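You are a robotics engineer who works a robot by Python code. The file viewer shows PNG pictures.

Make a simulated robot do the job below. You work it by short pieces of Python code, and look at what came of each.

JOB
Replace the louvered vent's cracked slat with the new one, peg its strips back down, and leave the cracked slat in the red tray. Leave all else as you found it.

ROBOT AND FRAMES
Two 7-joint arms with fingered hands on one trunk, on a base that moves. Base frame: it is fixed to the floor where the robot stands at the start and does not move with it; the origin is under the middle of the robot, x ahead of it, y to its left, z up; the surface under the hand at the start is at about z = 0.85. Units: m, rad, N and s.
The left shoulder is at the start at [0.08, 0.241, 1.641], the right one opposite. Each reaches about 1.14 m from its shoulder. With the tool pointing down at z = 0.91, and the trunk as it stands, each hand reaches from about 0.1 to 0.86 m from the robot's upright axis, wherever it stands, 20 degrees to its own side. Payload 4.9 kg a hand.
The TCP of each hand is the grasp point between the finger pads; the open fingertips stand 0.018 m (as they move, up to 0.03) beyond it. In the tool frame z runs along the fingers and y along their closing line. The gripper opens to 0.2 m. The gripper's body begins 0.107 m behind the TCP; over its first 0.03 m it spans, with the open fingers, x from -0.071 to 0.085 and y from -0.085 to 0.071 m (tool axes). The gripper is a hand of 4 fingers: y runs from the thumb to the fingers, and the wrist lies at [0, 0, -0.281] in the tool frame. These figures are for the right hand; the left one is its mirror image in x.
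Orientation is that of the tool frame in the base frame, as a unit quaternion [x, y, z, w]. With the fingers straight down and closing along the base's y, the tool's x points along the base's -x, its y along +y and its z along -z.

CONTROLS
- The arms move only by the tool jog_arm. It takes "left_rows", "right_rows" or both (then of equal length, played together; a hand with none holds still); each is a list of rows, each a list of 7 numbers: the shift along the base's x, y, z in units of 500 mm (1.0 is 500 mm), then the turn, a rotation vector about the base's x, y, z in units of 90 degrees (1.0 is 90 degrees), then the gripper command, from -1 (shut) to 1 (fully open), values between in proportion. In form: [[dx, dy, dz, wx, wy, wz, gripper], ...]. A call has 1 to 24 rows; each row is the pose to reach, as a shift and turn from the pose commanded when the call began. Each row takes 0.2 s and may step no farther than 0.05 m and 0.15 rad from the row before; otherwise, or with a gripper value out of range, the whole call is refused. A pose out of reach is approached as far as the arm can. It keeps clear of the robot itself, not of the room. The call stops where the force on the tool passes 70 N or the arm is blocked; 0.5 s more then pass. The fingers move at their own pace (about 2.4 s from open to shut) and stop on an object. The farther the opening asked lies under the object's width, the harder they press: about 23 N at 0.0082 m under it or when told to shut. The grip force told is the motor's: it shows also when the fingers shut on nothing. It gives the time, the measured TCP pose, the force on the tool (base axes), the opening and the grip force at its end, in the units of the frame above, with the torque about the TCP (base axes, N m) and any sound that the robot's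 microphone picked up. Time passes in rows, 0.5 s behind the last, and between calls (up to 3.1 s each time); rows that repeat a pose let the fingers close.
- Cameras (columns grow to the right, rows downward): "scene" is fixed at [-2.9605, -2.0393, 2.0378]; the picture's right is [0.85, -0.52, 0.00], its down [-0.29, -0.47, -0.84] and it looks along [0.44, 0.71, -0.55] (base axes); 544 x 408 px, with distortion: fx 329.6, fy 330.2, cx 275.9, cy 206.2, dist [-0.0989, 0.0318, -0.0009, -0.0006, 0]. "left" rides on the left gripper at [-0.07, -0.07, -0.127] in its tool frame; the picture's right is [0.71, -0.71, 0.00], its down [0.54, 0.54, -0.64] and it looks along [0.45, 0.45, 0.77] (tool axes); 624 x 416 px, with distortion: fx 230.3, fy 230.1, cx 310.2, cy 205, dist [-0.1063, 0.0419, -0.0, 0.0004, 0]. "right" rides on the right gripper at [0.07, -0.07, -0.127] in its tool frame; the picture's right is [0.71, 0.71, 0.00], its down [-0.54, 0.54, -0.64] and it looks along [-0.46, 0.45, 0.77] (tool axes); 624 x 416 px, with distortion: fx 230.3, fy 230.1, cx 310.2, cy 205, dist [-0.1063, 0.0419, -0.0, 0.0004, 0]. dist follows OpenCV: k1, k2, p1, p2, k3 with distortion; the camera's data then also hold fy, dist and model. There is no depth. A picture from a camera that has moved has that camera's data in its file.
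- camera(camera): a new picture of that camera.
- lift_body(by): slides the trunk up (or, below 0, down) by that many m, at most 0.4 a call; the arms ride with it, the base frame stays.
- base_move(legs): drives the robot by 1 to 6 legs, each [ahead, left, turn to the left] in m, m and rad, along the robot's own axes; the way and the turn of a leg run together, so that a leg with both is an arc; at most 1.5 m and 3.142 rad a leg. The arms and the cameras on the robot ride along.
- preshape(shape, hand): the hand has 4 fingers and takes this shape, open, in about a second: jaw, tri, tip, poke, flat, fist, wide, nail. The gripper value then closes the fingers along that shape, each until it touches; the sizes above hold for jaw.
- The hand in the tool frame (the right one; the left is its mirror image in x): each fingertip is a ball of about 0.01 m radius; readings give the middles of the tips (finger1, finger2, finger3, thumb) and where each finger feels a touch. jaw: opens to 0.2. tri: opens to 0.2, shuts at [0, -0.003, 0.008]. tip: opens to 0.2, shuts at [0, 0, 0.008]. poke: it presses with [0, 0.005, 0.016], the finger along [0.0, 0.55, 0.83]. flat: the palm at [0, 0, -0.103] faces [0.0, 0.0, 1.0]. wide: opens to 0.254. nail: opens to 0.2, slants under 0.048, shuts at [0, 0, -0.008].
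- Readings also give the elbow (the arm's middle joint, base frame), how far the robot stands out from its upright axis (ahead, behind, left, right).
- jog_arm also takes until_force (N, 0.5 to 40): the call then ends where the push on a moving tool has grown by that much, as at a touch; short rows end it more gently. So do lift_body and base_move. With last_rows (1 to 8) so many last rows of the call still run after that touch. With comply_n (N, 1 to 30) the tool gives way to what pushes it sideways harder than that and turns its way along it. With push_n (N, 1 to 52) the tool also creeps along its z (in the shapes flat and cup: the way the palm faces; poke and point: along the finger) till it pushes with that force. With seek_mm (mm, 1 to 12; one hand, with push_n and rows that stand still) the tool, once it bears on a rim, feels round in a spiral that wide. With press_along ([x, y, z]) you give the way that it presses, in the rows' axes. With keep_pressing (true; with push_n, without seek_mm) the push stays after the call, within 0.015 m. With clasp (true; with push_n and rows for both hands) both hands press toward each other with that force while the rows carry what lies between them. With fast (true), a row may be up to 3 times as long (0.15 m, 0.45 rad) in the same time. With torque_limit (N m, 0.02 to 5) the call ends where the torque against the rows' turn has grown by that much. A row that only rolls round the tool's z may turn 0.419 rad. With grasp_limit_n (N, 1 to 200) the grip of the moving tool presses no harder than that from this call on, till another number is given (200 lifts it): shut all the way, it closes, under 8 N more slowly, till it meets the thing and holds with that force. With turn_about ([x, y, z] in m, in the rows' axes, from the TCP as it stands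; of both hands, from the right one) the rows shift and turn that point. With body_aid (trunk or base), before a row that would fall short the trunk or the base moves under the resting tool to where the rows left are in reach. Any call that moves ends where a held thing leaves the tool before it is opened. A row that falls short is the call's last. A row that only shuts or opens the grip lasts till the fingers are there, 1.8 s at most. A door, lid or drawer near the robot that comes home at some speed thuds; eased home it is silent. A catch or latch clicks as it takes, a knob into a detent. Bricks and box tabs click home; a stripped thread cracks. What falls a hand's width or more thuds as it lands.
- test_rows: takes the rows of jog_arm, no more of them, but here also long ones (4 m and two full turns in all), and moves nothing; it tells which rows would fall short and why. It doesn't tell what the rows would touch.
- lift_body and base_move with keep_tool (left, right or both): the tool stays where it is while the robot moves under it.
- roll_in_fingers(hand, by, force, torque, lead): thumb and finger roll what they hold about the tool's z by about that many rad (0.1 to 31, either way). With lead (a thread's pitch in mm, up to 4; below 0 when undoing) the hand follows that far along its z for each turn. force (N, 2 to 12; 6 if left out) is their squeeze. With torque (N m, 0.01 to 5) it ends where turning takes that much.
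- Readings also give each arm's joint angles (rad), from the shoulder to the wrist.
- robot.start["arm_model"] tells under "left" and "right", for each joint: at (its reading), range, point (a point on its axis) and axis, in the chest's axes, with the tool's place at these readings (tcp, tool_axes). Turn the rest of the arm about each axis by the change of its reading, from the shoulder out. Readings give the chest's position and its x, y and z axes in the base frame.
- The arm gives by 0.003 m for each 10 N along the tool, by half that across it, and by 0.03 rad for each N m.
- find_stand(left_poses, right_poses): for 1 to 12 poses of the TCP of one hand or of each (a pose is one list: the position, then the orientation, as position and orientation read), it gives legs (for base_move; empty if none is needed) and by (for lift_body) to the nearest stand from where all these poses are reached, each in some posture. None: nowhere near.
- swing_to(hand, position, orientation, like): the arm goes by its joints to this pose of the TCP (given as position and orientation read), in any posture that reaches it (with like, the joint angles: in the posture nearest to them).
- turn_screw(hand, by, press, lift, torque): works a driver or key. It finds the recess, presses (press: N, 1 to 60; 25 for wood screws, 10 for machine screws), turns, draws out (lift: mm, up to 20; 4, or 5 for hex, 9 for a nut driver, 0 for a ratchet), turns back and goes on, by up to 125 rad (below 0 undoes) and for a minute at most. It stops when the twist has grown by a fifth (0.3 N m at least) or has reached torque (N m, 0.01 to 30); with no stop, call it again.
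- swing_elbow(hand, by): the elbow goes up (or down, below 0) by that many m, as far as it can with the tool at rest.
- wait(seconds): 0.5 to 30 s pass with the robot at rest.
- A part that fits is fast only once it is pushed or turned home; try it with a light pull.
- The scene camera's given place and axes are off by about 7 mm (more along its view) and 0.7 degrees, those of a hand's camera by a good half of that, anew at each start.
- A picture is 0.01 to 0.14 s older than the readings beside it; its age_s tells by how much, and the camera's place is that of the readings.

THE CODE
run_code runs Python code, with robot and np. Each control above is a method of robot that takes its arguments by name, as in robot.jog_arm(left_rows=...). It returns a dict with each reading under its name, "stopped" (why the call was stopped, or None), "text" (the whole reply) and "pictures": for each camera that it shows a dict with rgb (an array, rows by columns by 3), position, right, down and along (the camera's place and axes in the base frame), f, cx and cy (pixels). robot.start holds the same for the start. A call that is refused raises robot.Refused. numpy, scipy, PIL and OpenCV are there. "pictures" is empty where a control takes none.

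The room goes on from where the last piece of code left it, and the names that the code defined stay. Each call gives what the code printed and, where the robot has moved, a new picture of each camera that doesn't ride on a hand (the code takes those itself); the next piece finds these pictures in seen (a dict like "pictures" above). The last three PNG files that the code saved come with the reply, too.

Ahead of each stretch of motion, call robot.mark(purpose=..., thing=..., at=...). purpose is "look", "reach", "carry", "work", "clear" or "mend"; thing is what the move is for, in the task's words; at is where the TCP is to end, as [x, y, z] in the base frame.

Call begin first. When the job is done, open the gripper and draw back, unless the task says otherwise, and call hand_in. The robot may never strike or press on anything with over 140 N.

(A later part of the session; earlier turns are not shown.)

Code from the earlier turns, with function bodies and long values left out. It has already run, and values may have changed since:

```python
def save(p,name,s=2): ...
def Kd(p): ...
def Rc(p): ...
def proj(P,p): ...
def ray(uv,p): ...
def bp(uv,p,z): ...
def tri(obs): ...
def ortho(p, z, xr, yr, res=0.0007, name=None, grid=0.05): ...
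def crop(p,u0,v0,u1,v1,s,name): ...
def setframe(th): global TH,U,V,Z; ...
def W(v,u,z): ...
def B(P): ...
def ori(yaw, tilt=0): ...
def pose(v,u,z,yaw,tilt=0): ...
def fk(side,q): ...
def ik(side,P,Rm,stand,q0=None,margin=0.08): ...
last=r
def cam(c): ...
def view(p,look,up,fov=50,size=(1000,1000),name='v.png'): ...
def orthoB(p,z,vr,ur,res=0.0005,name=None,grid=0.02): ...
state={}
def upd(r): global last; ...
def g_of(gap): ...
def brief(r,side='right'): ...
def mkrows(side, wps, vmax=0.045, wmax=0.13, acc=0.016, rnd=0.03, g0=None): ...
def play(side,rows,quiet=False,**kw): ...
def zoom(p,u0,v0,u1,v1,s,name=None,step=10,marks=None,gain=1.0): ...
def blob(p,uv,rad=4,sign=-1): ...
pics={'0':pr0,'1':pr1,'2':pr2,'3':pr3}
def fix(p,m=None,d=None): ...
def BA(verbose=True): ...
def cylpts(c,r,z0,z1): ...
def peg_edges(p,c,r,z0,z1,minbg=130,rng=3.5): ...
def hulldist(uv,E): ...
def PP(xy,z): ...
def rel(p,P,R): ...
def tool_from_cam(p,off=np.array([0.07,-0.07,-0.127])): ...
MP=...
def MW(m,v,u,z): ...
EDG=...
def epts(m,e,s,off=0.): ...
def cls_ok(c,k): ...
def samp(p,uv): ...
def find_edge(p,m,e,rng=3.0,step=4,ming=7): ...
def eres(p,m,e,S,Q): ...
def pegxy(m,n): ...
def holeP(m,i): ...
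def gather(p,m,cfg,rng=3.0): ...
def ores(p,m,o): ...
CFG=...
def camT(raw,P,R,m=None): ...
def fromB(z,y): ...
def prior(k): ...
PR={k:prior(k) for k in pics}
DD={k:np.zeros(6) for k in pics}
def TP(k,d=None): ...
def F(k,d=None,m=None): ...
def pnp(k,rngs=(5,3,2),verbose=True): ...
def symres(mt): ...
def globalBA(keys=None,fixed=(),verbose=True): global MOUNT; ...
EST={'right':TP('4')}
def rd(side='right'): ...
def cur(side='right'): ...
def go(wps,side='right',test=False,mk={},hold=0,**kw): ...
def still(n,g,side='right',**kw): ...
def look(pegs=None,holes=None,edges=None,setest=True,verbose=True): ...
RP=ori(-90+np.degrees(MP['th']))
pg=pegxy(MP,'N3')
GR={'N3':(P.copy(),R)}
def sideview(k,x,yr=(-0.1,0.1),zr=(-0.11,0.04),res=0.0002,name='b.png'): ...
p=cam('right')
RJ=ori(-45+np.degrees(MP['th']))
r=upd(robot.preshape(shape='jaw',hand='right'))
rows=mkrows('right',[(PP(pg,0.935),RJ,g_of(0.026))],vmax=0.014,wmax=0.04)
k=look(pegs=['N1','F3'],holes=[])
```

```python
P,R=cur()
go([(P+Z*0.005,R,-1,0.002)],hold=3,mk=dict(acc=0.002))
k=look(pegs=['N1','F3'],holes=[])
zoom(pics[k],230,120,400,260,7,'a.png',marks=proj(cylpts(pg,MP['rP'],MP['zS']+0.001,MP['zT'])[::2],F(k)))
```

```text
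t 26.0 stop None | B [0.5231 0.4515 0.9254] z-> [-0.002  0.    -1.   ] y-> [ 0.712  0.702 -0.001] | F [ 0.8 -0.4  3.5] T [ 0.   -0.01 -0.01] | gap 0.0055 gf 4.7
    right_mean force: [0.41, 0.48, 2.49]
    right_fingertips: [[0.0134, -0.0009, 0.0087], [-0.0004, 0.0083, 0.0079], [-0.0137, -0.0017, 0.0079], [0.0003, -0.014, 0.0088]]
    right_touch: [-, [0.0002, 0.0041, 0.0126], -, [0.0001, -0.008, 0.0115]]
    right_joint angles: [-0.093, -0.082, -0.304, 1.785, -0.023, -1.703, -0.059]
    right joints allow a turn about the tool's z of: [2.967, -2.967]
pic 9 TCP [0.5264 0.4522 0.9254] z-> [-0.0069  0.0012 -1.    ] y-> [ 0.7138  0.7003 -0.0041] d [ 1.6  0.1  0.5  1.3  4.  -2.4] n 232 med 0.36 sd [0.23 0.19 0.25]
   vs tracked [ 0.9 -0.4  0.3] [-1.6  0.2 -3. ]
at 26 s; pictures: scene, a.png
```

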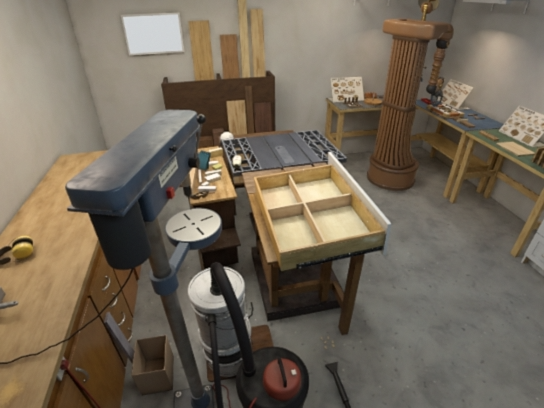

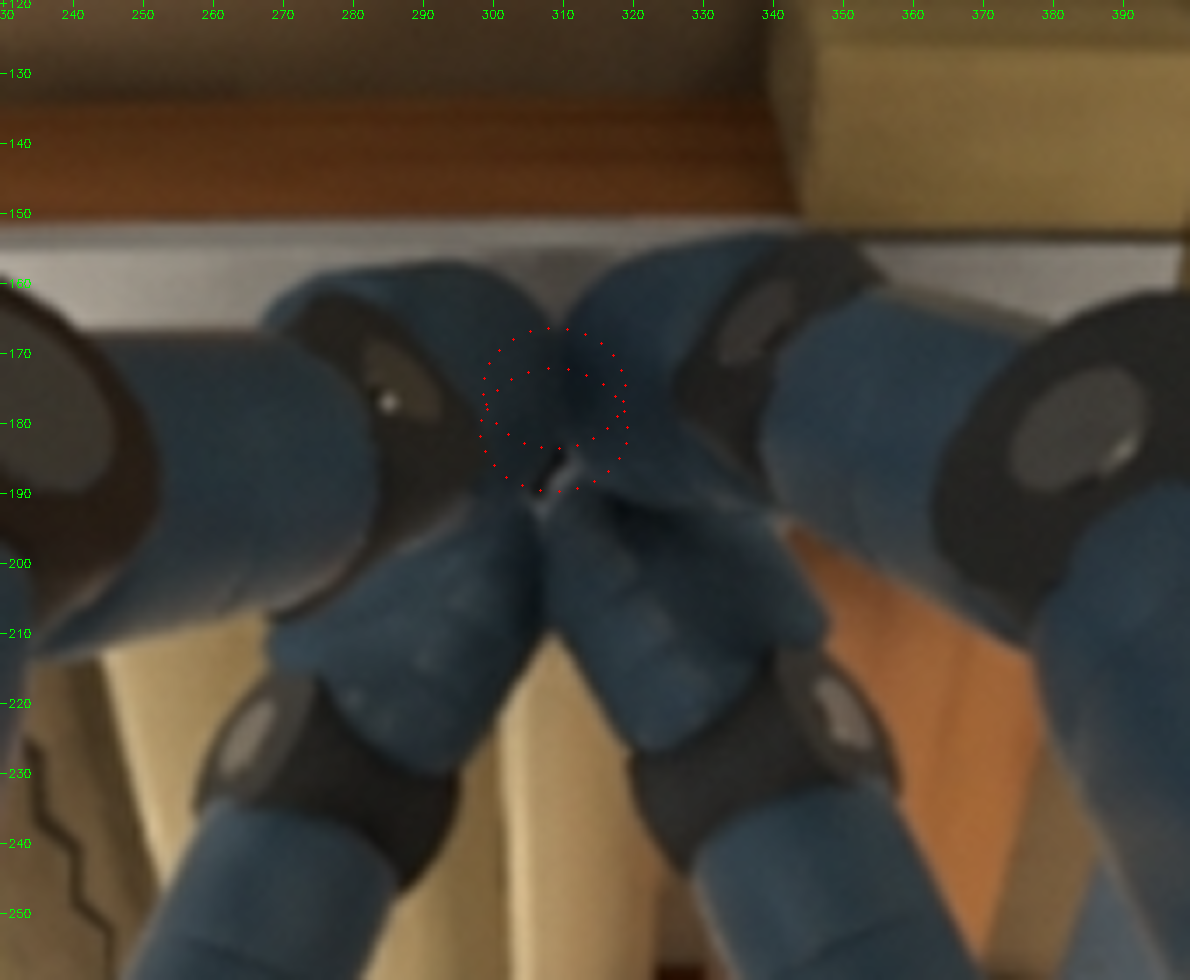

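```python
robot.mark(purpose='mend',thing='peg of the near strip',at=PP(pg,0.9005).tolist())
EST['right']=(PP(pg,0.925),RJ)
go([(PP(pg,0.95),ori(-65),g_of(0.05))])
r=upd(robot.preshape(shape='nail',hand='right')); state['rightg']=1.0
rows=mkrows('right',[(PP(pg,0.925),RP,g_of(0.024))],vmax=0.014,wmax=0.04); rows[:,6]=g_of(0.024)
play('right',rows); EST['right']=(PP(pg,0.925),RP)
k=look(holes=[])
go([(PP(pg,0.9015),RP,g_of(0.024),0.01)])
still(3,g_of(0.024),push_n=8)
still(3,-1,push_n=8)
k=look(pegs=['N1','N2','F1','F2','F3'],holes=[]); GR['N3']=cur()
zoom(pics[k],230,140,400,280,7,'a.png',marks=proj(cylpts(pg,MP['rP'],MP['zS']+0.001,MP['zT'])[::2],F(k)),gain=1.3)
```

```text
t 27.7 stop None | B [0.5251 0.4514 0.9471] z-> [-0.001  0.003 -1.   ] y-> [0.908 0.42  0.   ] | F [ 0.1 -0.3  0.4] T [-0.03 -0.   -0.02] | gap 0.0494 gf 0.0
    right_fingertips: [[0.0342, 0.0007, 0.0082], [0.0001, 0.0352, 0.0072], [-0.0338, 0.0, 0.0083], [0.0007, -0.0348, 0.0085]]
    right_joint angles: [-0.079, -0.08, -0.318, 1.838, -0.023, -1.758, 0.283]
    right joints allow a turn about the tool's z of: [2.618, -3.316]
t 31.6 stop None | B [0.525  0.451  0.9216] z-> [-0.004 -0.002 -1.   ] y-> [ 1.    -0.01  -0.004] | F [ 0.9  0.2 -0.1] T [ 0.02  0.02 -0.01] | gap 0.0391 gf 0.1
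    right_fingertips: [[0.1457, 0.0003, -0.0135], [-0.0004, 0.0227, -0.008], [-0.1462, 0.0009, -0.0128], [0.0004, -0.0279, -0.008]]
    right_joint angles: [-0.058, -0.08, -0.333, 1.778, -0.024, -1.702, 0.724]
    right joints allow a turn about the tool's z of: [2.269, -3.665]
pic 10 TCP [0.5261 0.451  0.9224] z-> [-5.2e-03 -8.0e-04 -1.0e+00] y-> [ 0.9999 -0.0107 -0.0052] d [ 0.8 -0.1 -0.3  1.3  0.1 -0.6] n 357 med 0.2 sd [0.13 0.08 0.21]
   vs tracked [ 1.9 -0.  -2.6] [-0.8  5.2 -7.7]
t 32.9 stop None | B [0.5224 0.452  0.9028] z-> [ 0.004  0.002 -1.   ] y-> [ 1.    -0.001  0.004] | F [-0.2 -0.3  0. ] T [0.02 0.01 0.03] | gap 0.0239 gf 0.0
    right_fingertips: [[0.142, 0.0004, -0.0098], [-0.0003, 0.0215, -0.0084], [-0.1462, 0.0009, -0.0128], [-0.0005, -0.022, -0.008]]
    right_joint angles: [-0.061, -0.089, -0.333, 1.737, -0.031, -1.644, 0.717]
    right joints allow a turn about the tool's z of: [2.269, -3.665]
t 34.0 stop None | B [0.5224 0.4519 0.9003] z-> [ 0.006  0.005 -1.   ] y-> [1.    0.    0.006] | F [0.2 1.4 6.2] T [ 0.   -0.04  0.03] | gap 0.0247 gf 0.1
    right_mean force: [-1.03, -0.01, 6.32]
    right_fingertips: [[0.1372, -0.0003, -0.0059], [-0.0008, 0.0208, -0.0086], [-0.1462, 0.0009, -0.0128], [-0.0001, -0.0206, -0.0094]]
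    right_touch: [-, [-0.0014, 0.0151, 0.0001], -, [-0.0007, -0.0161, 0.0002]]
    right_joint angles: [-0.061, -0.089, -0.332, 1.733, -0.03, -1.637, 0.716]
    right joints allow a turn about the tool's z of: [2.269, -3.665]
t 35.1 stop None | B [0.5226 0.4518 0.8979] z-> [ 0.005  0.004 -1.   ] y-> [ 1.    -0.001  0.005] | F [0.3 0.8 4.4] T [-0.24  0.    0.03] | gap 0.0145 gf 23.3
    right_mean force: [-0.43, 0.71, 7.37]
    right_fingertips: [[0.1344, 0.0, -0.0037], [0.0, 0.0144, -0.0104], [-0.1418, 0.001, -0.0106], [0.0, -0.0146, -0.0104]]
    right_touch: [-, [-0.0008, 0.0092, -0.0067], [-0.1422, -0.0003, -0.0006], [-0.0016, -0.0094, -0.0068]]
    right_joint angles: [-0.061, -0.091, -0.332, 1.731, -0.031, -1.635, 0.717]
    right joints allow a turn about the tool's z of: [2.269, -3.665]
pic 11 TCP [0.524  0.4515 0.8992] z-> [ 0.0043  0.0035 -1.    ] y-> [ 1.0e+00 -8.0e-04  4.3e-03] d [ 0.  -0.3  0.1  0.3  1.  -0.2] n 277 med 0.2 sd [0.17 0.09 0.21]
   vs tracked [ 1.5 -0.3  1.3] [-0.2  0.8  0.1]
at 35 s; pictures: scene, a.png
```

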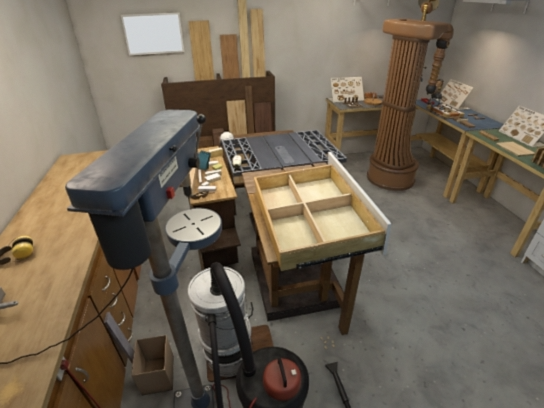

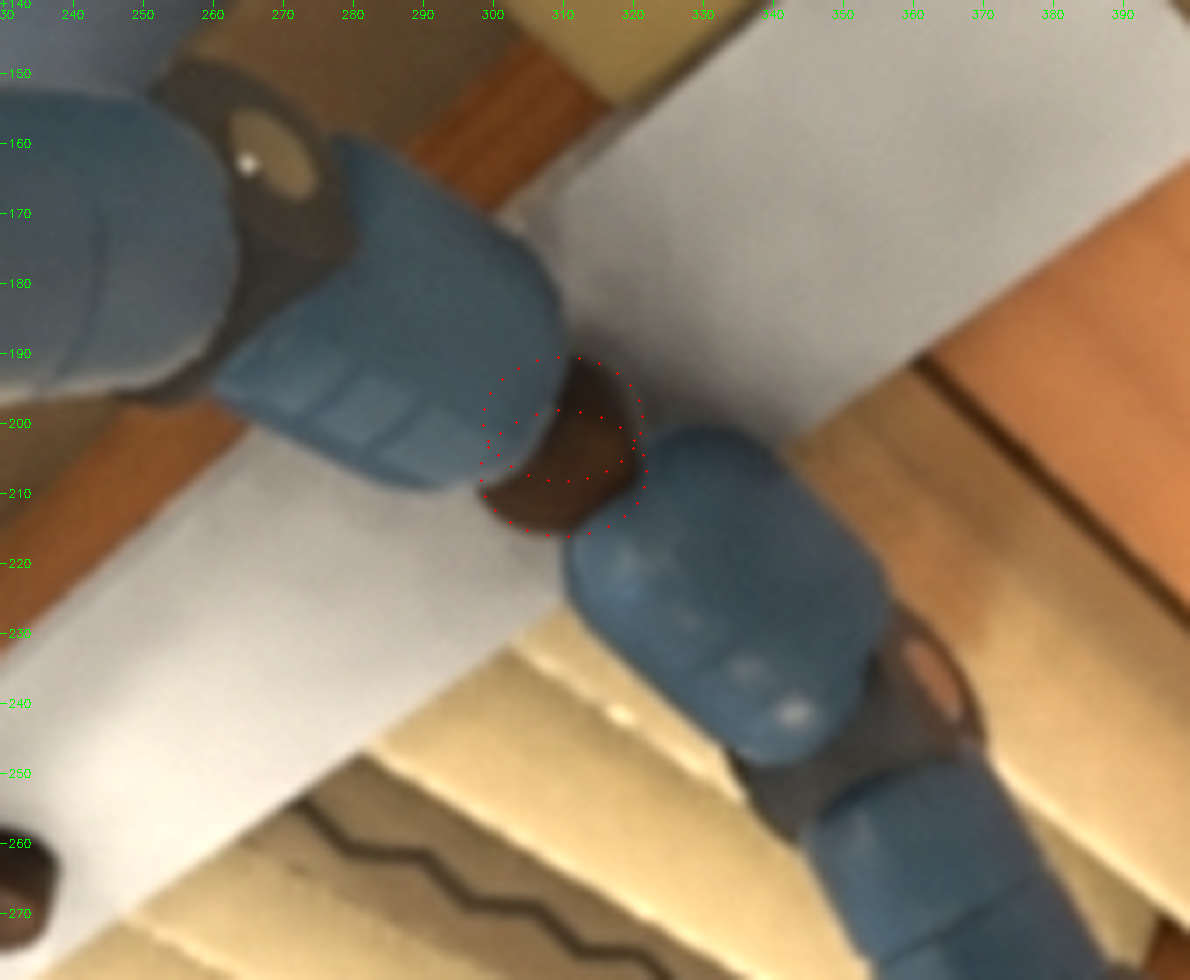

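```python
robot.mark(purpose='work',thing='peg of the near strip',at=PP(pg,0.94).tolist())
def short(r):
    print('t',r['t'],r['stopped'],'z',r['right_position'][2],'F',B(np.array(r.get('right_mean force',r['right_ft_force']))).round(1),'T',B(np.array(r['right_ft_torque'])).round(2),'gap',r['right_finger_gap'],r['right_finger_force'],[l for l in r['text'].split('\n') if l.startswith(('right_touch','right_fingertips')) or 'sound' in l or 'heard' in l])
for dz in (0.004,0.002,0.0015,0.0015):
    r=play('right',[[0,0,dz/0.5,0,0,0,-1]],quiet=True); short(r)
    if r['right_finger_gap']<0.0115: break
k=look(pegs=['N1','N2','F1','F2','F3'],holes=[])
zoom(pics[k],230,140,400,280,7,'a.png',marks=proj(cylpts(pg,MP['rP'],MP['zS']+0.001,MP['zT'])[::2],F(k)),gain=1.3)
```

```text
t 36.5 None z 0.9034 F [-1.2 -1.1 -1.1] T [-0.63  0.02 -0.05] gap 0.0131 16.2 ['right_fingertips: [[0.1195, 0.0005, 0.0048], [0.0005, 0.0148, -0.009], [-0.1346, 0.0002, -0.0042], [0.0006, -0.0156, -0.0089]]', 'right_touch: [-, [-0.0021, 0.0078, -0.007], [-0.1353, -0.0003, 0.0036], [-0.0012, -0.0074, -0.0078]]']
t 37.2 None z 0.9047 F [-1.5  1.1 -0.8] T [-0.48  0.02 -0.04] gap 0.0115 15.6 ['right_fingertips: [[0.1147, 0.0004, 0.0068], [0.0003, 0.0151, -0.0079], [-0.1343, -0.0004, -0.003], [0.0006, -0.0156, -0.0089]]', 'right_touch: [-, [-0.0015, 0.0074, -0.0055], [-0.1334, -0.0006, 0.0041], [-0.0009, -0.0084, -0.0069]]']
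t 37.9 None z 0.9057 F [-0.4  0.4 -2.2] T [-0.51  0.03  0.  ] gap 0.0108 23.2 ['right_fingertips: [[0.1147, 0.0004, 0.0068], [0.0003, 0.0151, -0.0079], [-0.1343, -0.0004, -0.003], [0.0006, -0.0156, -0.0089]]', 'right_touch: [-, [-0.0018, 0.0079, -0.0047], [-0.1339, -0.0002, 0.005], [-0.0011, -0.0081, -0.0075]]']
pic 12 TCP [0.5237 0.4511 0.9033] z-> [ 0.0139 -0.0107 -0.9998] y-> [ 0.9999 -0.0015  0.014 ] d [-0.6  0.6 -2.7 -5.5 -7.2 -0.6] n 253 med 0.34 sd [0.21 0.1  0.29]
   vs tracked [-0.3 -0.3  4.1] [-14.2  -9.6  -0.8]
at 38 s; pictures: scene, a.png
```

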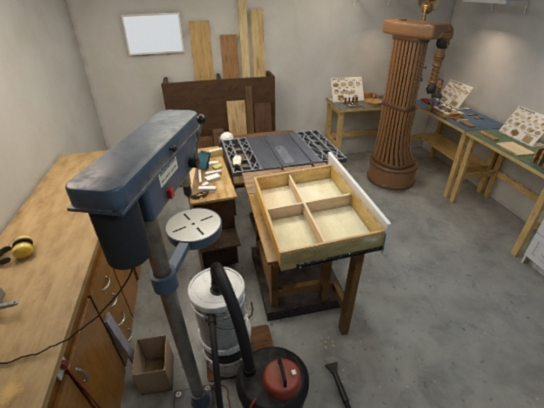

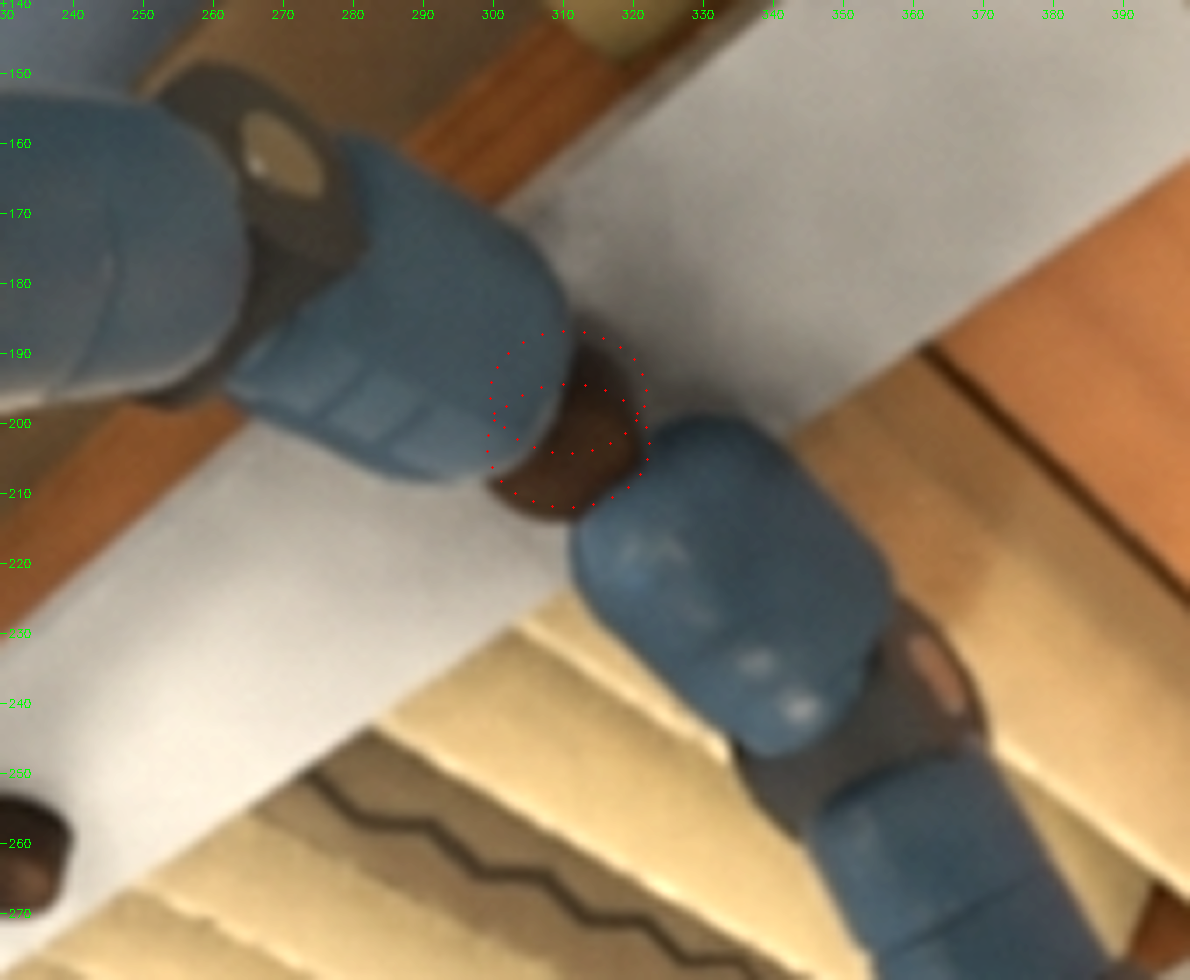

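```python
STAT=[n for n in EDG if n[0] in 'bP']; VENT=[n for n in EDG if n[0] not in 'bP']
for kk in ('11','12'):
    for nm,ed,pe in (('static',STAT,[]),('vent',VENT,['N1','N2','F1','F2','F3'])):
        CFG[kk].update(edges=ed,pegs=pe); DD[kk]=np.zeros(6); print(nm,end=' '); pnp(kk)
print(B(PR['11'][0]),B(PR['12'][0]))
zoom(pics['11'],190,40,490,350,4,'a.png'); zoom(pics['12'],190,40,490,350,4,'b.png')
```

```text
static pic 11 TCP [0.5241 0.4505 0.8987] z-> [ 0.0064  0.0047 -1.    ] y-> [1.     0.     0.0064] d [-0.3 -1.3 -0.5  0.7 -1.3  0.7] n 46 med 0.17 sd [0.55 0.11 0.75]
vent pic 11 TCP [0.5242 0.4516 0.8993] z-> [ 0.0036  0.003  -1.    ] y-> [ 1.     -0.0024  0.0036] d [ 0.2 -0.2  0.1  0.   1.8 -1.8] n 241 med 0.21 sd [0.21 0.13 0.24]
static pic 12 TCP [0.5243 0.4495 0.9049] z-> [ 0.0056 -0.0074 -1.    ] y-> [ 1.0e+00 -2.0e-04  5.6e-03] d [-0.6 -1.2 -1.1  0.2 -0.3  0.8] n 44 med 0.24 sd [0.63 0.14 0.88]
vent pic 12 TCP [0.5237 0.451  0.9028] z-> [ 0.0176 -0.0108 -0.9998] y-> [ 9.998e-01 -5.000e-04  1.760e-02] d [ -0.6   0.4  -3.2  -6.8 -10.6   0.5] n 227 med 0.28 sd [0.21 0.13 0.29]
[0.52390067 0.45177409 0.89917554] [0.52446989 0.45078392 0.90601514]
at 38 s; pictures: a.png, b.png
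```

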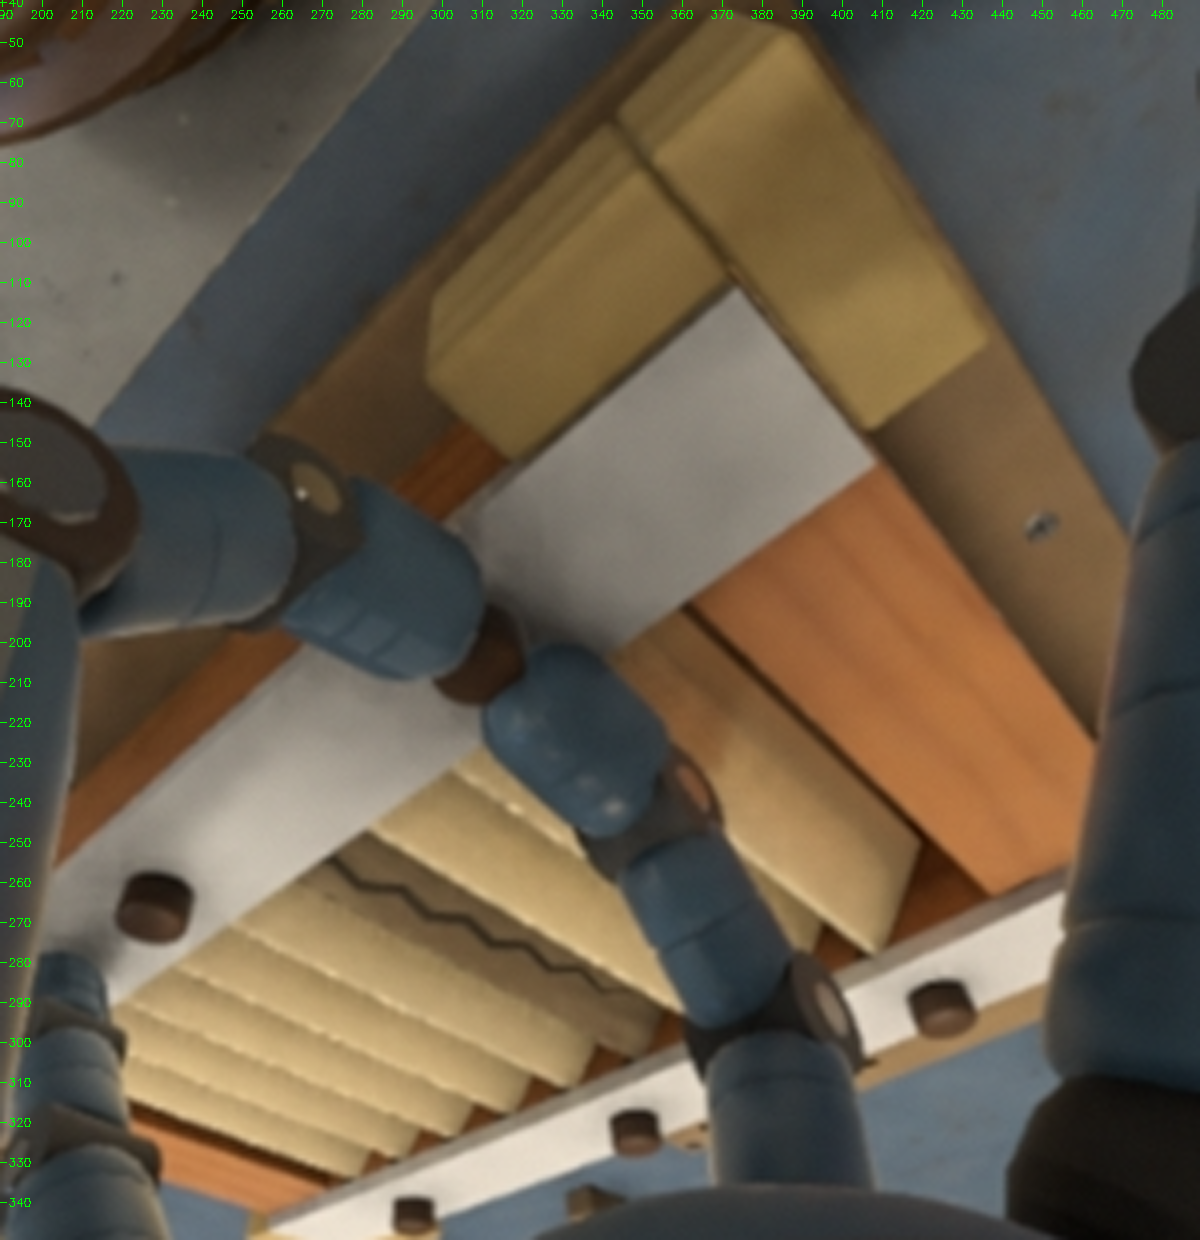

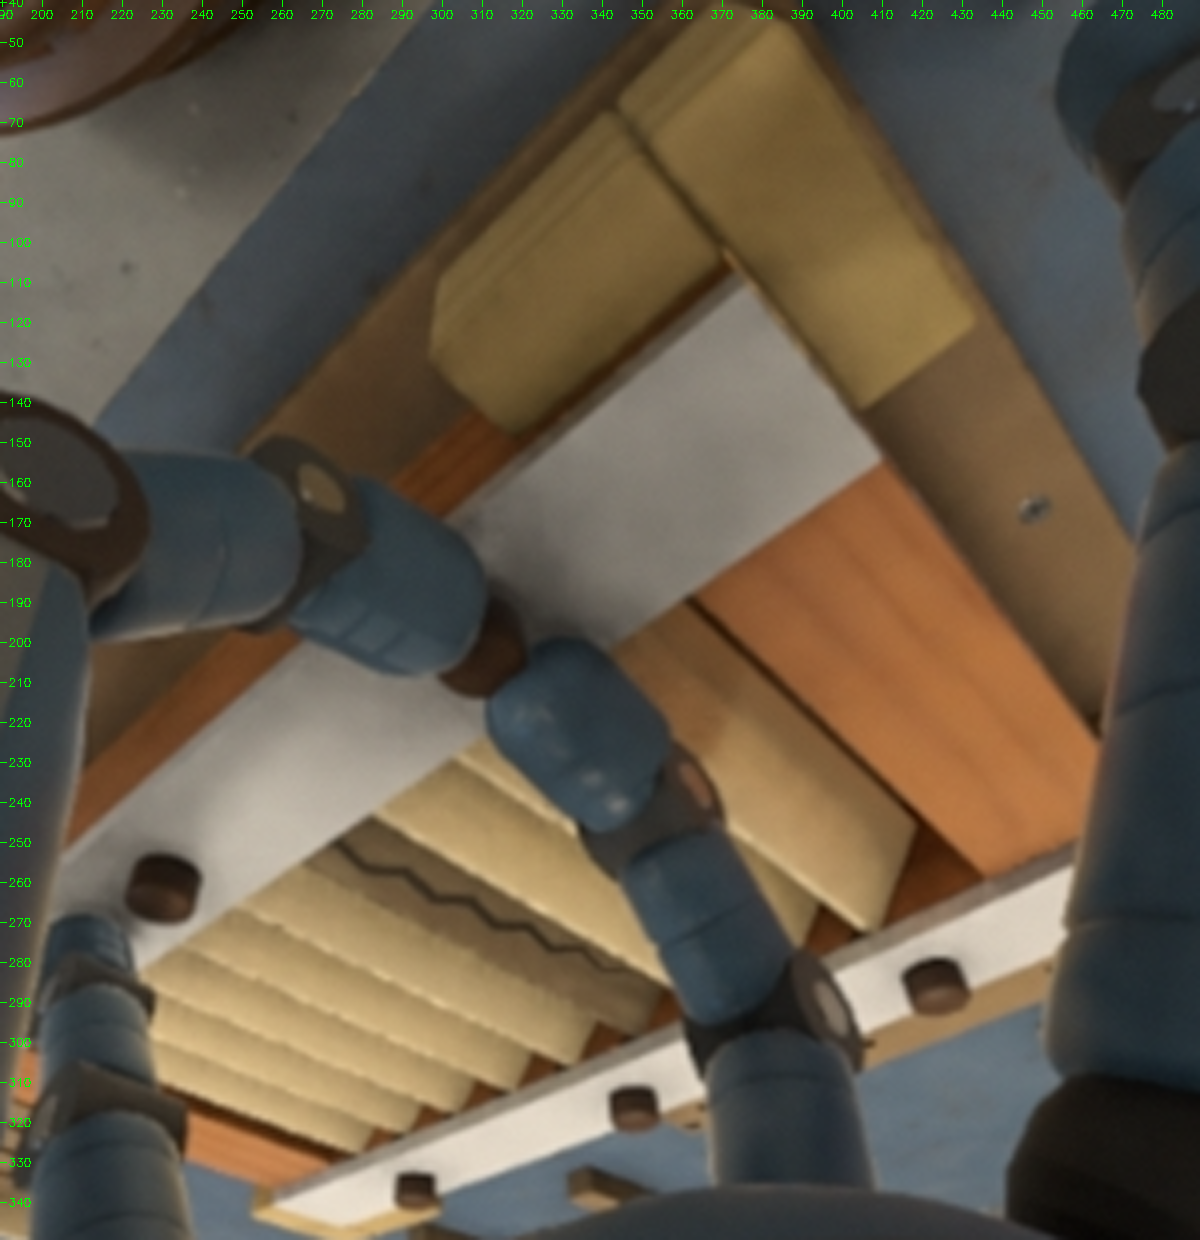

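```python
def hand_spheres(side,P,R,shape,gap=0.015,spare=(0.144,-0.012)):
    S=[]
    def seg(a,b,r,n=5):
        for t in np.linspace(0,1,n): S.append(np.r_[np.array(a)*(1-t)+np.array(b)*t,r])
    def fing(d,pts):
        for a,b in zip(pts[:-1],pts[1:]): seg([d[0]*a[0],d[1]*a[0],a[1]],[d[0]*b[0],d[1]*b[0],b[1]],0.0125)
    t=gap/2+0.009
    up=[(0.057,-0.113),(0.045+0.4*t,-0.046),(0.02+0.8*t,-0.013),(t,0.008)]; nl=[(0.057,-0.113),(0.06+0.45*t,-0.047),(0.026+t,-0.017),(t,-0.008)]
    for d in ((0,1),(0,-1)): fing(d,nl if shape=='nail' else up)
    for d in ((1,0),(-1,0)):
        if shape=='jaw': fing(d,up)
        else:
            for sp in (spare,(0.115,0.007)): fing(d,[(0.057,-0.113),((0.057+sp[0])/2+0.004,(sp[1]-0.113)/2),sp])
    for z in (-0.125,-0.15):
        for a in np.linspace(0,2*np.pi,12,endpoint=False): S.append([0.053*np.cos(a),0.053*np.sin(a),z,0.02])
    seg([0,0,-0.17],[0,0,-0.29],0.06)
    sx=1 if side=='right' else -1
    seg([sx*0.07,-0.07,-0.127],[sx*0.07,-0.07,-0.15],0.022,2)
    S=np.array(S); S[:,:3]=P+R.apply(S[:,:3]); return S
def hdist(A,Bs):
    D=np.linalg.norm(A[:,None,:3]-Bs[None,:,:3],axis=2)-A[:,None,3]-Bs[None,:,3]; i,j=np.unravel_index(D.argmin(),D.shape); return D.min().round(4),B(A[i,:3]).round(3),B(Bs[j,:3]).round(3)
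HR=hand_spheres('right',*rd(),'nail')
for tilt in (-40,-45,-50):
  for v in (0.615,0.63):
    HL=hand_spheres('left',W(v,0.497,0.918),ori(-45,tilt),'jaw',0.008); print(tilt,v,hdist(HR,HL),(HL[:,2]-HL[:,3]).min().round(4))
RLH=ori(-45,-47); state['leftg']=1.0
wl=[(W(0.625,0.60,0.99),RLH,-1),(W(0.625,0.497,0.932),RLH,-1,0.025)]
go(wl,side='left',test=True,mk=dict(vmax=0.035,wmax=0.11))
```

```text
-40 0.615 (np.float64(0.0109), array([0.549, 0.498, 1.031]), array([0.576, 0.529, 1.017])) 0.8935
-40 0.63 (np.float64(0.0181), array([0.591, 0.451, 0.953]), array([0.605, 0.492, 0.95 ])) 0.8935
-45 0.615 (np.float64(0.0162), array([0.584, 0.451, 0.946]), array([0.594, 0.491, 0.942])) 0.8933
-45 0.63 (np.float64(0.0201), array([0.591, 0.451, 0.953]), array([0.609, 0.491, 0.942])) 0.8933
-50 0.615 (np.float64(0.0178), array([0.584, 0.451, 0.946]), array([0.597, 0.491, 0.937])) 0.8933
-50 0.63 (np.float64(0.0219), array([0.591, 0.451, 0.953]), array([0.609, 0.493, 0.943])) 0.8933
19 rows every row is in reach
left fingertips at the last pose, as now bent (base frame): [[0.804, 0.191, 0.984], [0.837, 0.291, 0.871], [0.69, 0.341, 0.871], [0.656, 0.24, 0.984]]
at 38 s; pictures: scene
```

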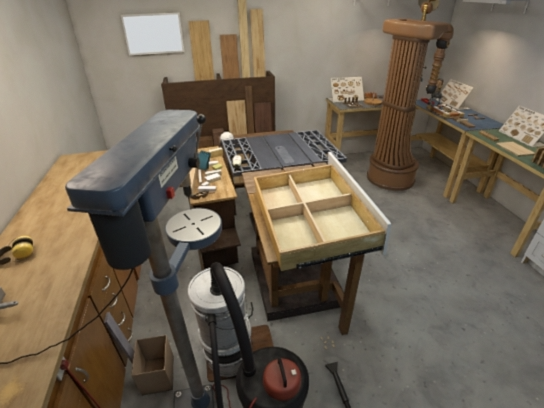

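```python
robot.mark(purpose='reach',thing='frame of the louvered vent',at=W(0.625,0.497,0.918).tolist())
wl=[(W(0.625,0.60,0.99),RLH,-1),(W(0.625,0.499,0.932),RLH,-1,0.025)]
rows=mkrows('left',wl,vmax=0.035,wmax=0.11); rows[:,6]=-1
r=play('left',rows); EST['left']=(wl[-1][0],RLH); brief(r)
pl=cam('left'); save(pl,'l.png'); save(cam('right'),'r.png')
```

```text
t 42.2 stop None | B [0.6261 0.5036 0.9356] z-> [-0.02  -0.747 -0.665] y-> [ 0.711  0.457 -0.534] | F [14.2 40.5  8.3] T [-2.16  1.87 -2.71] | gap 0.0882 gf 0.0
    right_fingertips: [[0.1149, -0.0001, 0.0067], [0.0003, 0.0138, -0.0093], [-0.1333, 0.0017, -0.0023], [-0.0005, -0.0123, -0.0091]]
    right_touch: [-, [0.0001, 0.0092, -0.0052], [-0.1327, 0.0011, 0.0032], -]
    right_joint angles: [-0.061, -0.101, -0.33, 1.754, -0.04, -1.639, 0.717]
    left joints allow a turn about the tool's z of: [3.665, -2.443]
t 42.2 stop None | B [0.5216 0.45   0.9055] z-> [ 0.016  0.006 -1.   ] y-> [ 1.    -0.003  0.016] | F [-18.2 -26.   -2.4] T [ 3.12 -2.18 -0.63] | gap 0.008 gf 22.8
    right_fingertips: [[0.1149, -0.0001, 0.0067], [0.0003, 0.0138, -0.0093], [-0.1333, 0.0017, -0.0023], [-0.0005, -0.0123, -0.0091]]
    right_touch: [-, [0.0001, 0.0092, -0.0052], [-0.1327, 0.0011, 0.0032], -]
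    right_joint angles: [-0.061, -0.101, -0.33, 1.754, -0.04, -1.639, 0.717]
    left joints allow a turn about the tool's z of: [3.665, -2.443]
at 43 s; pictures: scene, l.png, r.png
```

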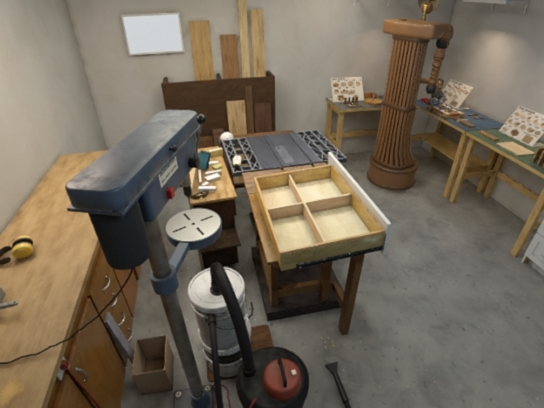

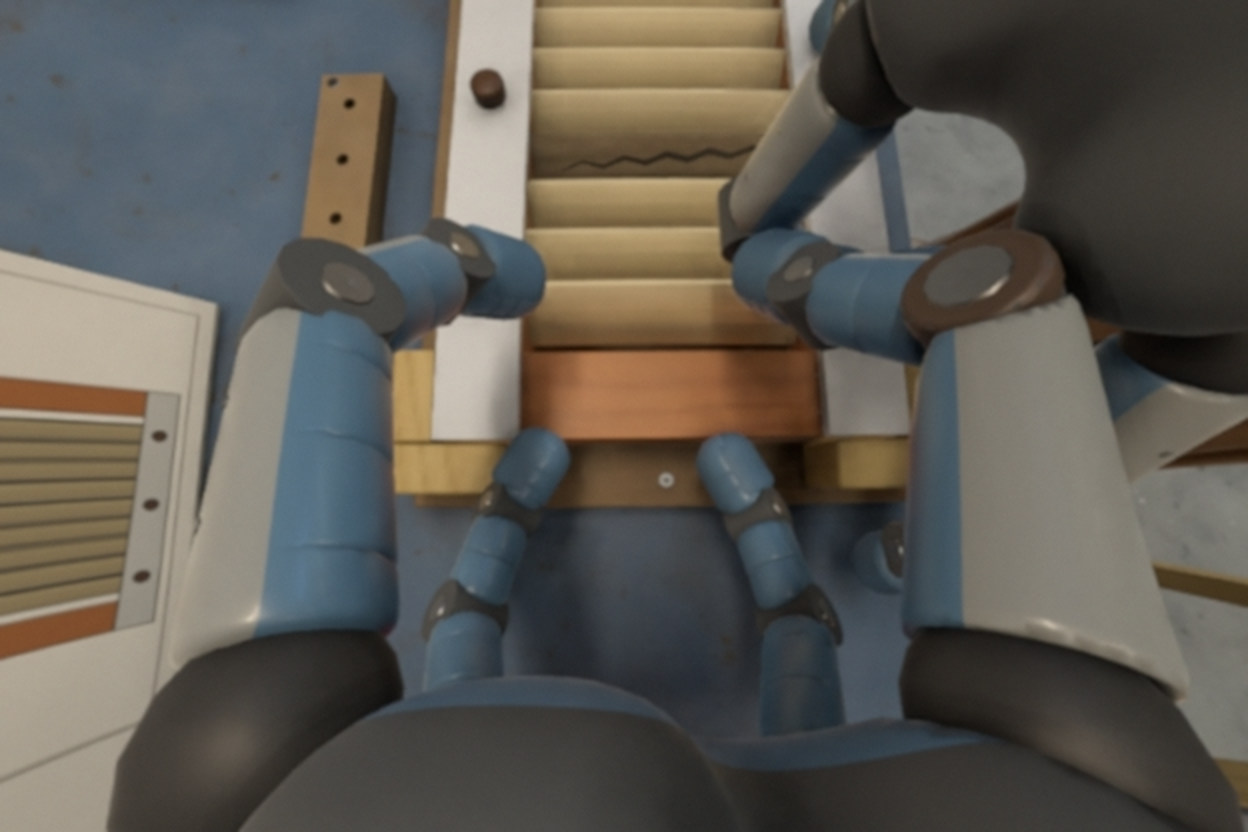

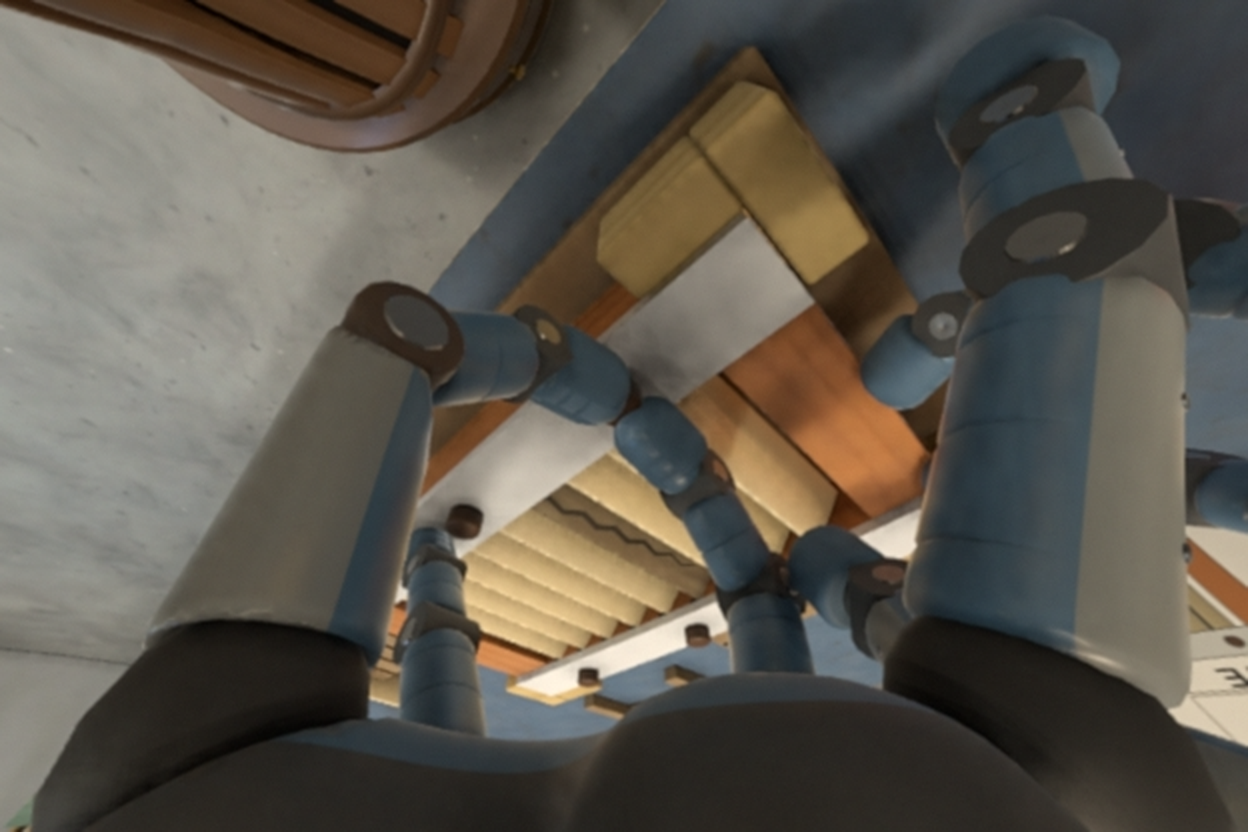

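```python
print([l for l in last['text'].split('\n') if l.startswith('left')])
robot.mark(purpose='mend',thing='frame of the louvered vent',at=W(0.632,0.535,0.945).tolist())
r=go([(W(0.632,0.535,0.945),RLH,-1,0.02)],side='left',quiet=True); print(r['text'])
save(cam('left'),'l.png'); save(cam('right'),'r.png')
```

```text
['left_position: [0.7535, 0.2789, 0.9356]', 'left_orientation: [0.486, 0.772, -0.4, 0.086]', 'left_ft_force: [26.3, 33.9, 8.3]', 'left_ft_torque: [-1.45, 2.46, -2.71]', 'left_finger_gap: 0.0882', 'left_finger_force: 0.0', 'left_shape: jaw', 'left_fingertips: [[-0.0524, 0.0002, 0.0081], [0.001, 0.0501, 0.0083], [0.0542, 0.0001, 0.0086], [-0.0001, -0.0561, 0.0073]]', 'left_touch: [-, [0.0027, 0.055, 0.0129], [0.054, -0.0027, 0.0184], -]', 'left_joint angles: [-0.134, 0.312, -0.051, 1.103, 0.841, -1.593, 0.562]', 'left_elbow: [0.4264, 0.5443, 1.228]', "left joints allow a turn about the tool's z of: [3.665, -2.443]"]
t: 44.8
left_position: [0.7662, 0.3072, 0.9452]
left_orientation: [0.484, 0.779, -0.388, 0.092]
left_ft_force: [0.3, 0.4, -0.3]
left_ft_torque: [0.03, 0.0, -0.03]
left_finger_gap: 0.0083
left_finger_force: 0.1
left_shape: jaw
left_fingertips: [[-0.0133, -0.0015, 0.0094], [0.001, 0.0095, 0.0103], [0.0274, -0.0004, 0.0086], [-0.0002, -0.0141, 0.0088]]
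left_joint angles: [-0.094, 0.309, -0.038, 1.145, 0.813, -1.632, 0.562]
left_elbow: [0.4276, 0.5528, 1.2285]
right_position: [0.6381, 0.2605, 0.9052]
right_orientation: [0.811, 0.585, 0.003, 0.0]
right_ft_force: [-3.3, 0.4, -0.3]
right_ft_torque: [0.02, 0.07, 0.02]
right_finger_gap: 0.0068
right_finger_force: 5.0
right_shape: nail
right_fingertips: [[0.1375, 0.0002, -0.0057], [-0.0004, 0.0125, -0.0079], [-0.138, 0.0001, -0.0047], [0.0003, -0.0115, -0.009]]
right_touch: [-, [-0.0009, 0.0063, -0.0009], -, [-0.0006, -0.0073, -0.0037]]
right_joint angles: [-0.061, -0.089, -0.332, 1.745, -0.028, -1.653, 0.716]
right_elbow: [0.2522, 0.1015, 1.1888]
left joints allow a turn about the tool's z of: [3.665, -2.443]
trunk travel left (down, up): [-0.659, 0.181]
robot x, y, heading: [0.1721, 0.3294, 0.009]
stands out: [0.707, 0.3, 0.327, 0.323]
chest position: [0.1752, 0.3285, 1.6416]
chest axes: [[1.0, 0.0043, -0.0027], [-0.0043, 1.0, -0.0002], [0.0027, 0.0002, 1.0]]
at 45 s; pictures: scene, l.png, r.png
```

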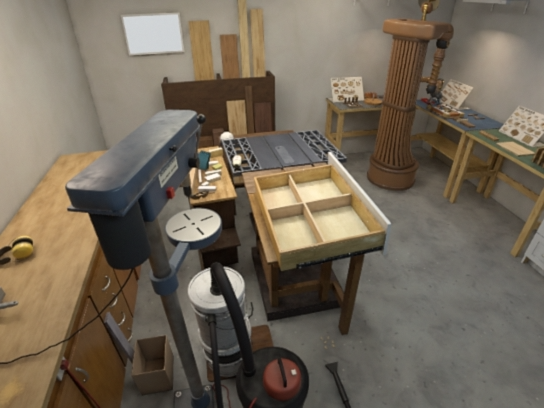

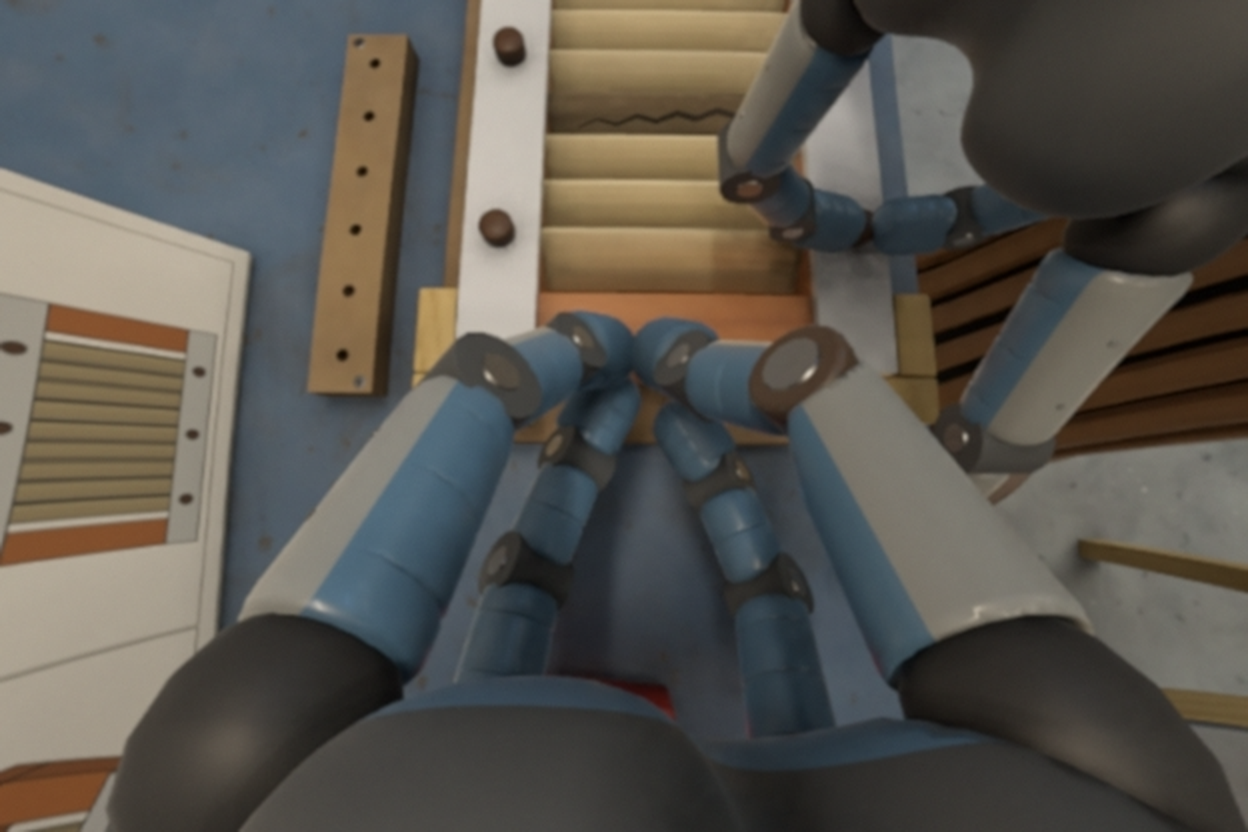

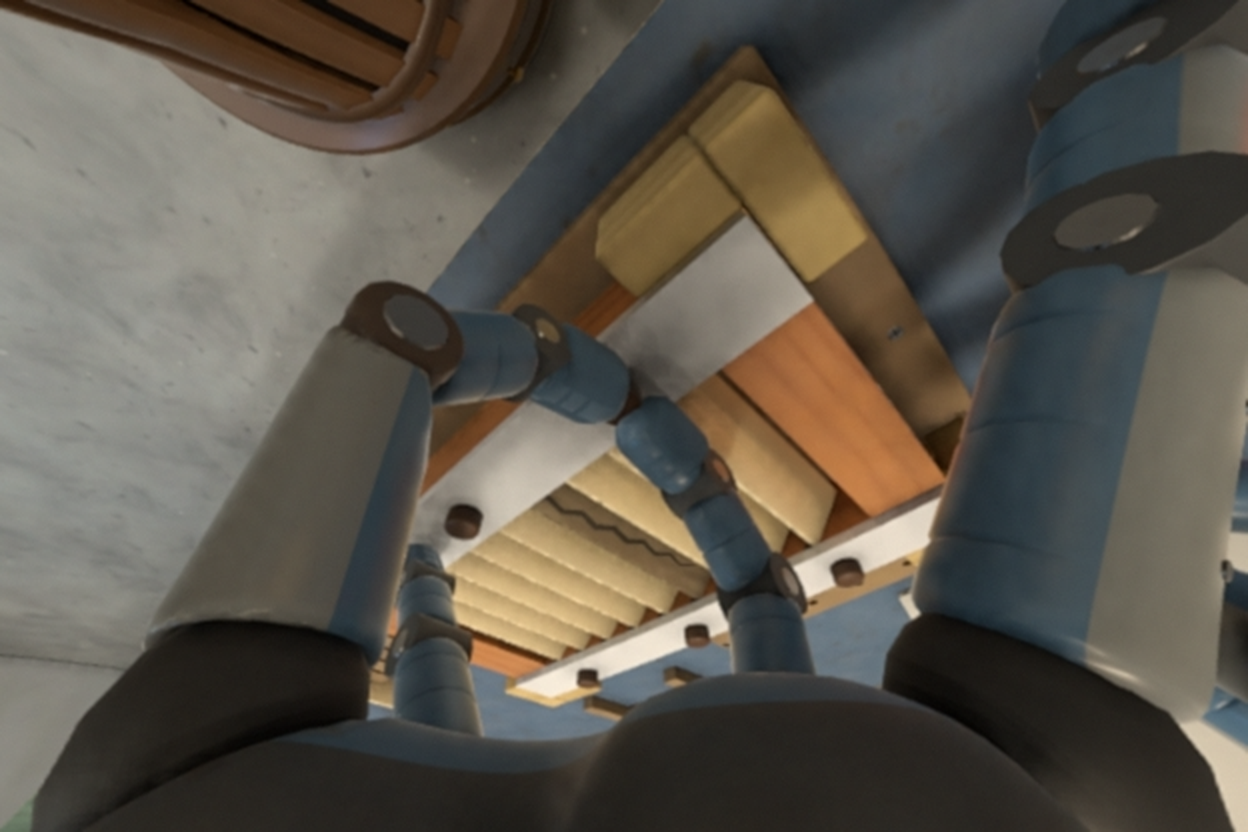

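```python
def both(rr,lr,**kw):
    n=max(len(rr),len(lr)); rr=np.vstack([rr]+[rr[-1:]]*(n-len(rr))); lr=np.vstack([lr]+[lr[-1:]]*(n-len(lr)))
    r=upd(robot.jog_arm(right_rows=rr.tolist(),left_rows=lr.tolist(),**kw)); state['rightg']=float(rr[-1,6]); state['leftg']=float(lr[-1,6]); return r
def lbrief(r):
    print('L',r['stopped'],B(np.array(r['left_position'])).round(4),'F',B(np.array(r.get('left_mean force',r['left_ft_force']))).round(1),'T',B(np.array(r['left_ft_torque'])).round(2),r['left_finger_gap'],[l for l in r['text'].split('\n') if l.startswith(('left_touch','left_fingertips'))])
robot.mark(purpose='reach',thing='frame of the louvered vent',at=W(0.627,0.499,0.918).tolist())
PLH=W(0.627,0.499,0.926)
lr=mkrows('left',[(PLH,RLH,-1)],vmax=0.015)
rr=np.array([[0,0,0,0,0,0,g_of(0.024)]])
r=both(rr,lr,until_force=12); lbrief(r); brief(r); EST['left']=(PLH,RLH)
save(cam('left'),'l.png')
k=look(holes=[]); zoom(pics[k],230,140,400,280,7,'a.png',marks=proj(cylpts(pg,MP['rP'],MP['zS']+0.001,MP['zT'])[::2],F(k)),gain=1.3)
```

```text
L None [0.6253 0.4964 0.9273] F [0.2 0.6 0.3] T [-0.04  0.05  0.02] 0.0002 ['left_fingertips: [[-0.0083, 0.0004, 0.0091], [0.0008, 0.0068, 0.0088], [0.0118, -0.0001, 0.0087], [-0.0012, -0.0076, 0.0086]]']
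t 47.0 stop None | B [0.5231 0.4493 0.9049] z-> [ 0.005  0.006 -1.   ] y-> [1.    0.002 0.005] | F [ 0.3  0.1 -0.4] T [-0.01 -0.03  0.  ] | gap 0.0248 gf 0.2
    right_fingertips: [[0.1456, -0.0004, -0.013], [0.0002, 0.022, -0.0079], [-0.1464, 0.0001, -0.0132], [-0.0005, -0.0205, -0.0077]]
    right_joint angles: [-0.061, -0.091, -0.332, 1.747, -0.03, -1.651, 0.716]
    left joints allow a turn about the tool's z of: [3.665, -2.443]
    right joints allow a turn about the tool's z of: [2.269, -3.665]
pic 13 TCP [0.5244 0.4508 0.9059] z-> [ 0.0053  0.0055 -1.    ] y-> [1.0e+00 3.0e-04 5.3e-03] d [ 0.7  1.4  0.  -1.1  0.  -0.1] n 258 med 0.27 sd [0.18 0.11 0.27]
   vs tracked [ 0.7 -0.3  2.6] [16.2  8.7  1.9]
at 47 s; pictures: scene, l.png, a.png
```

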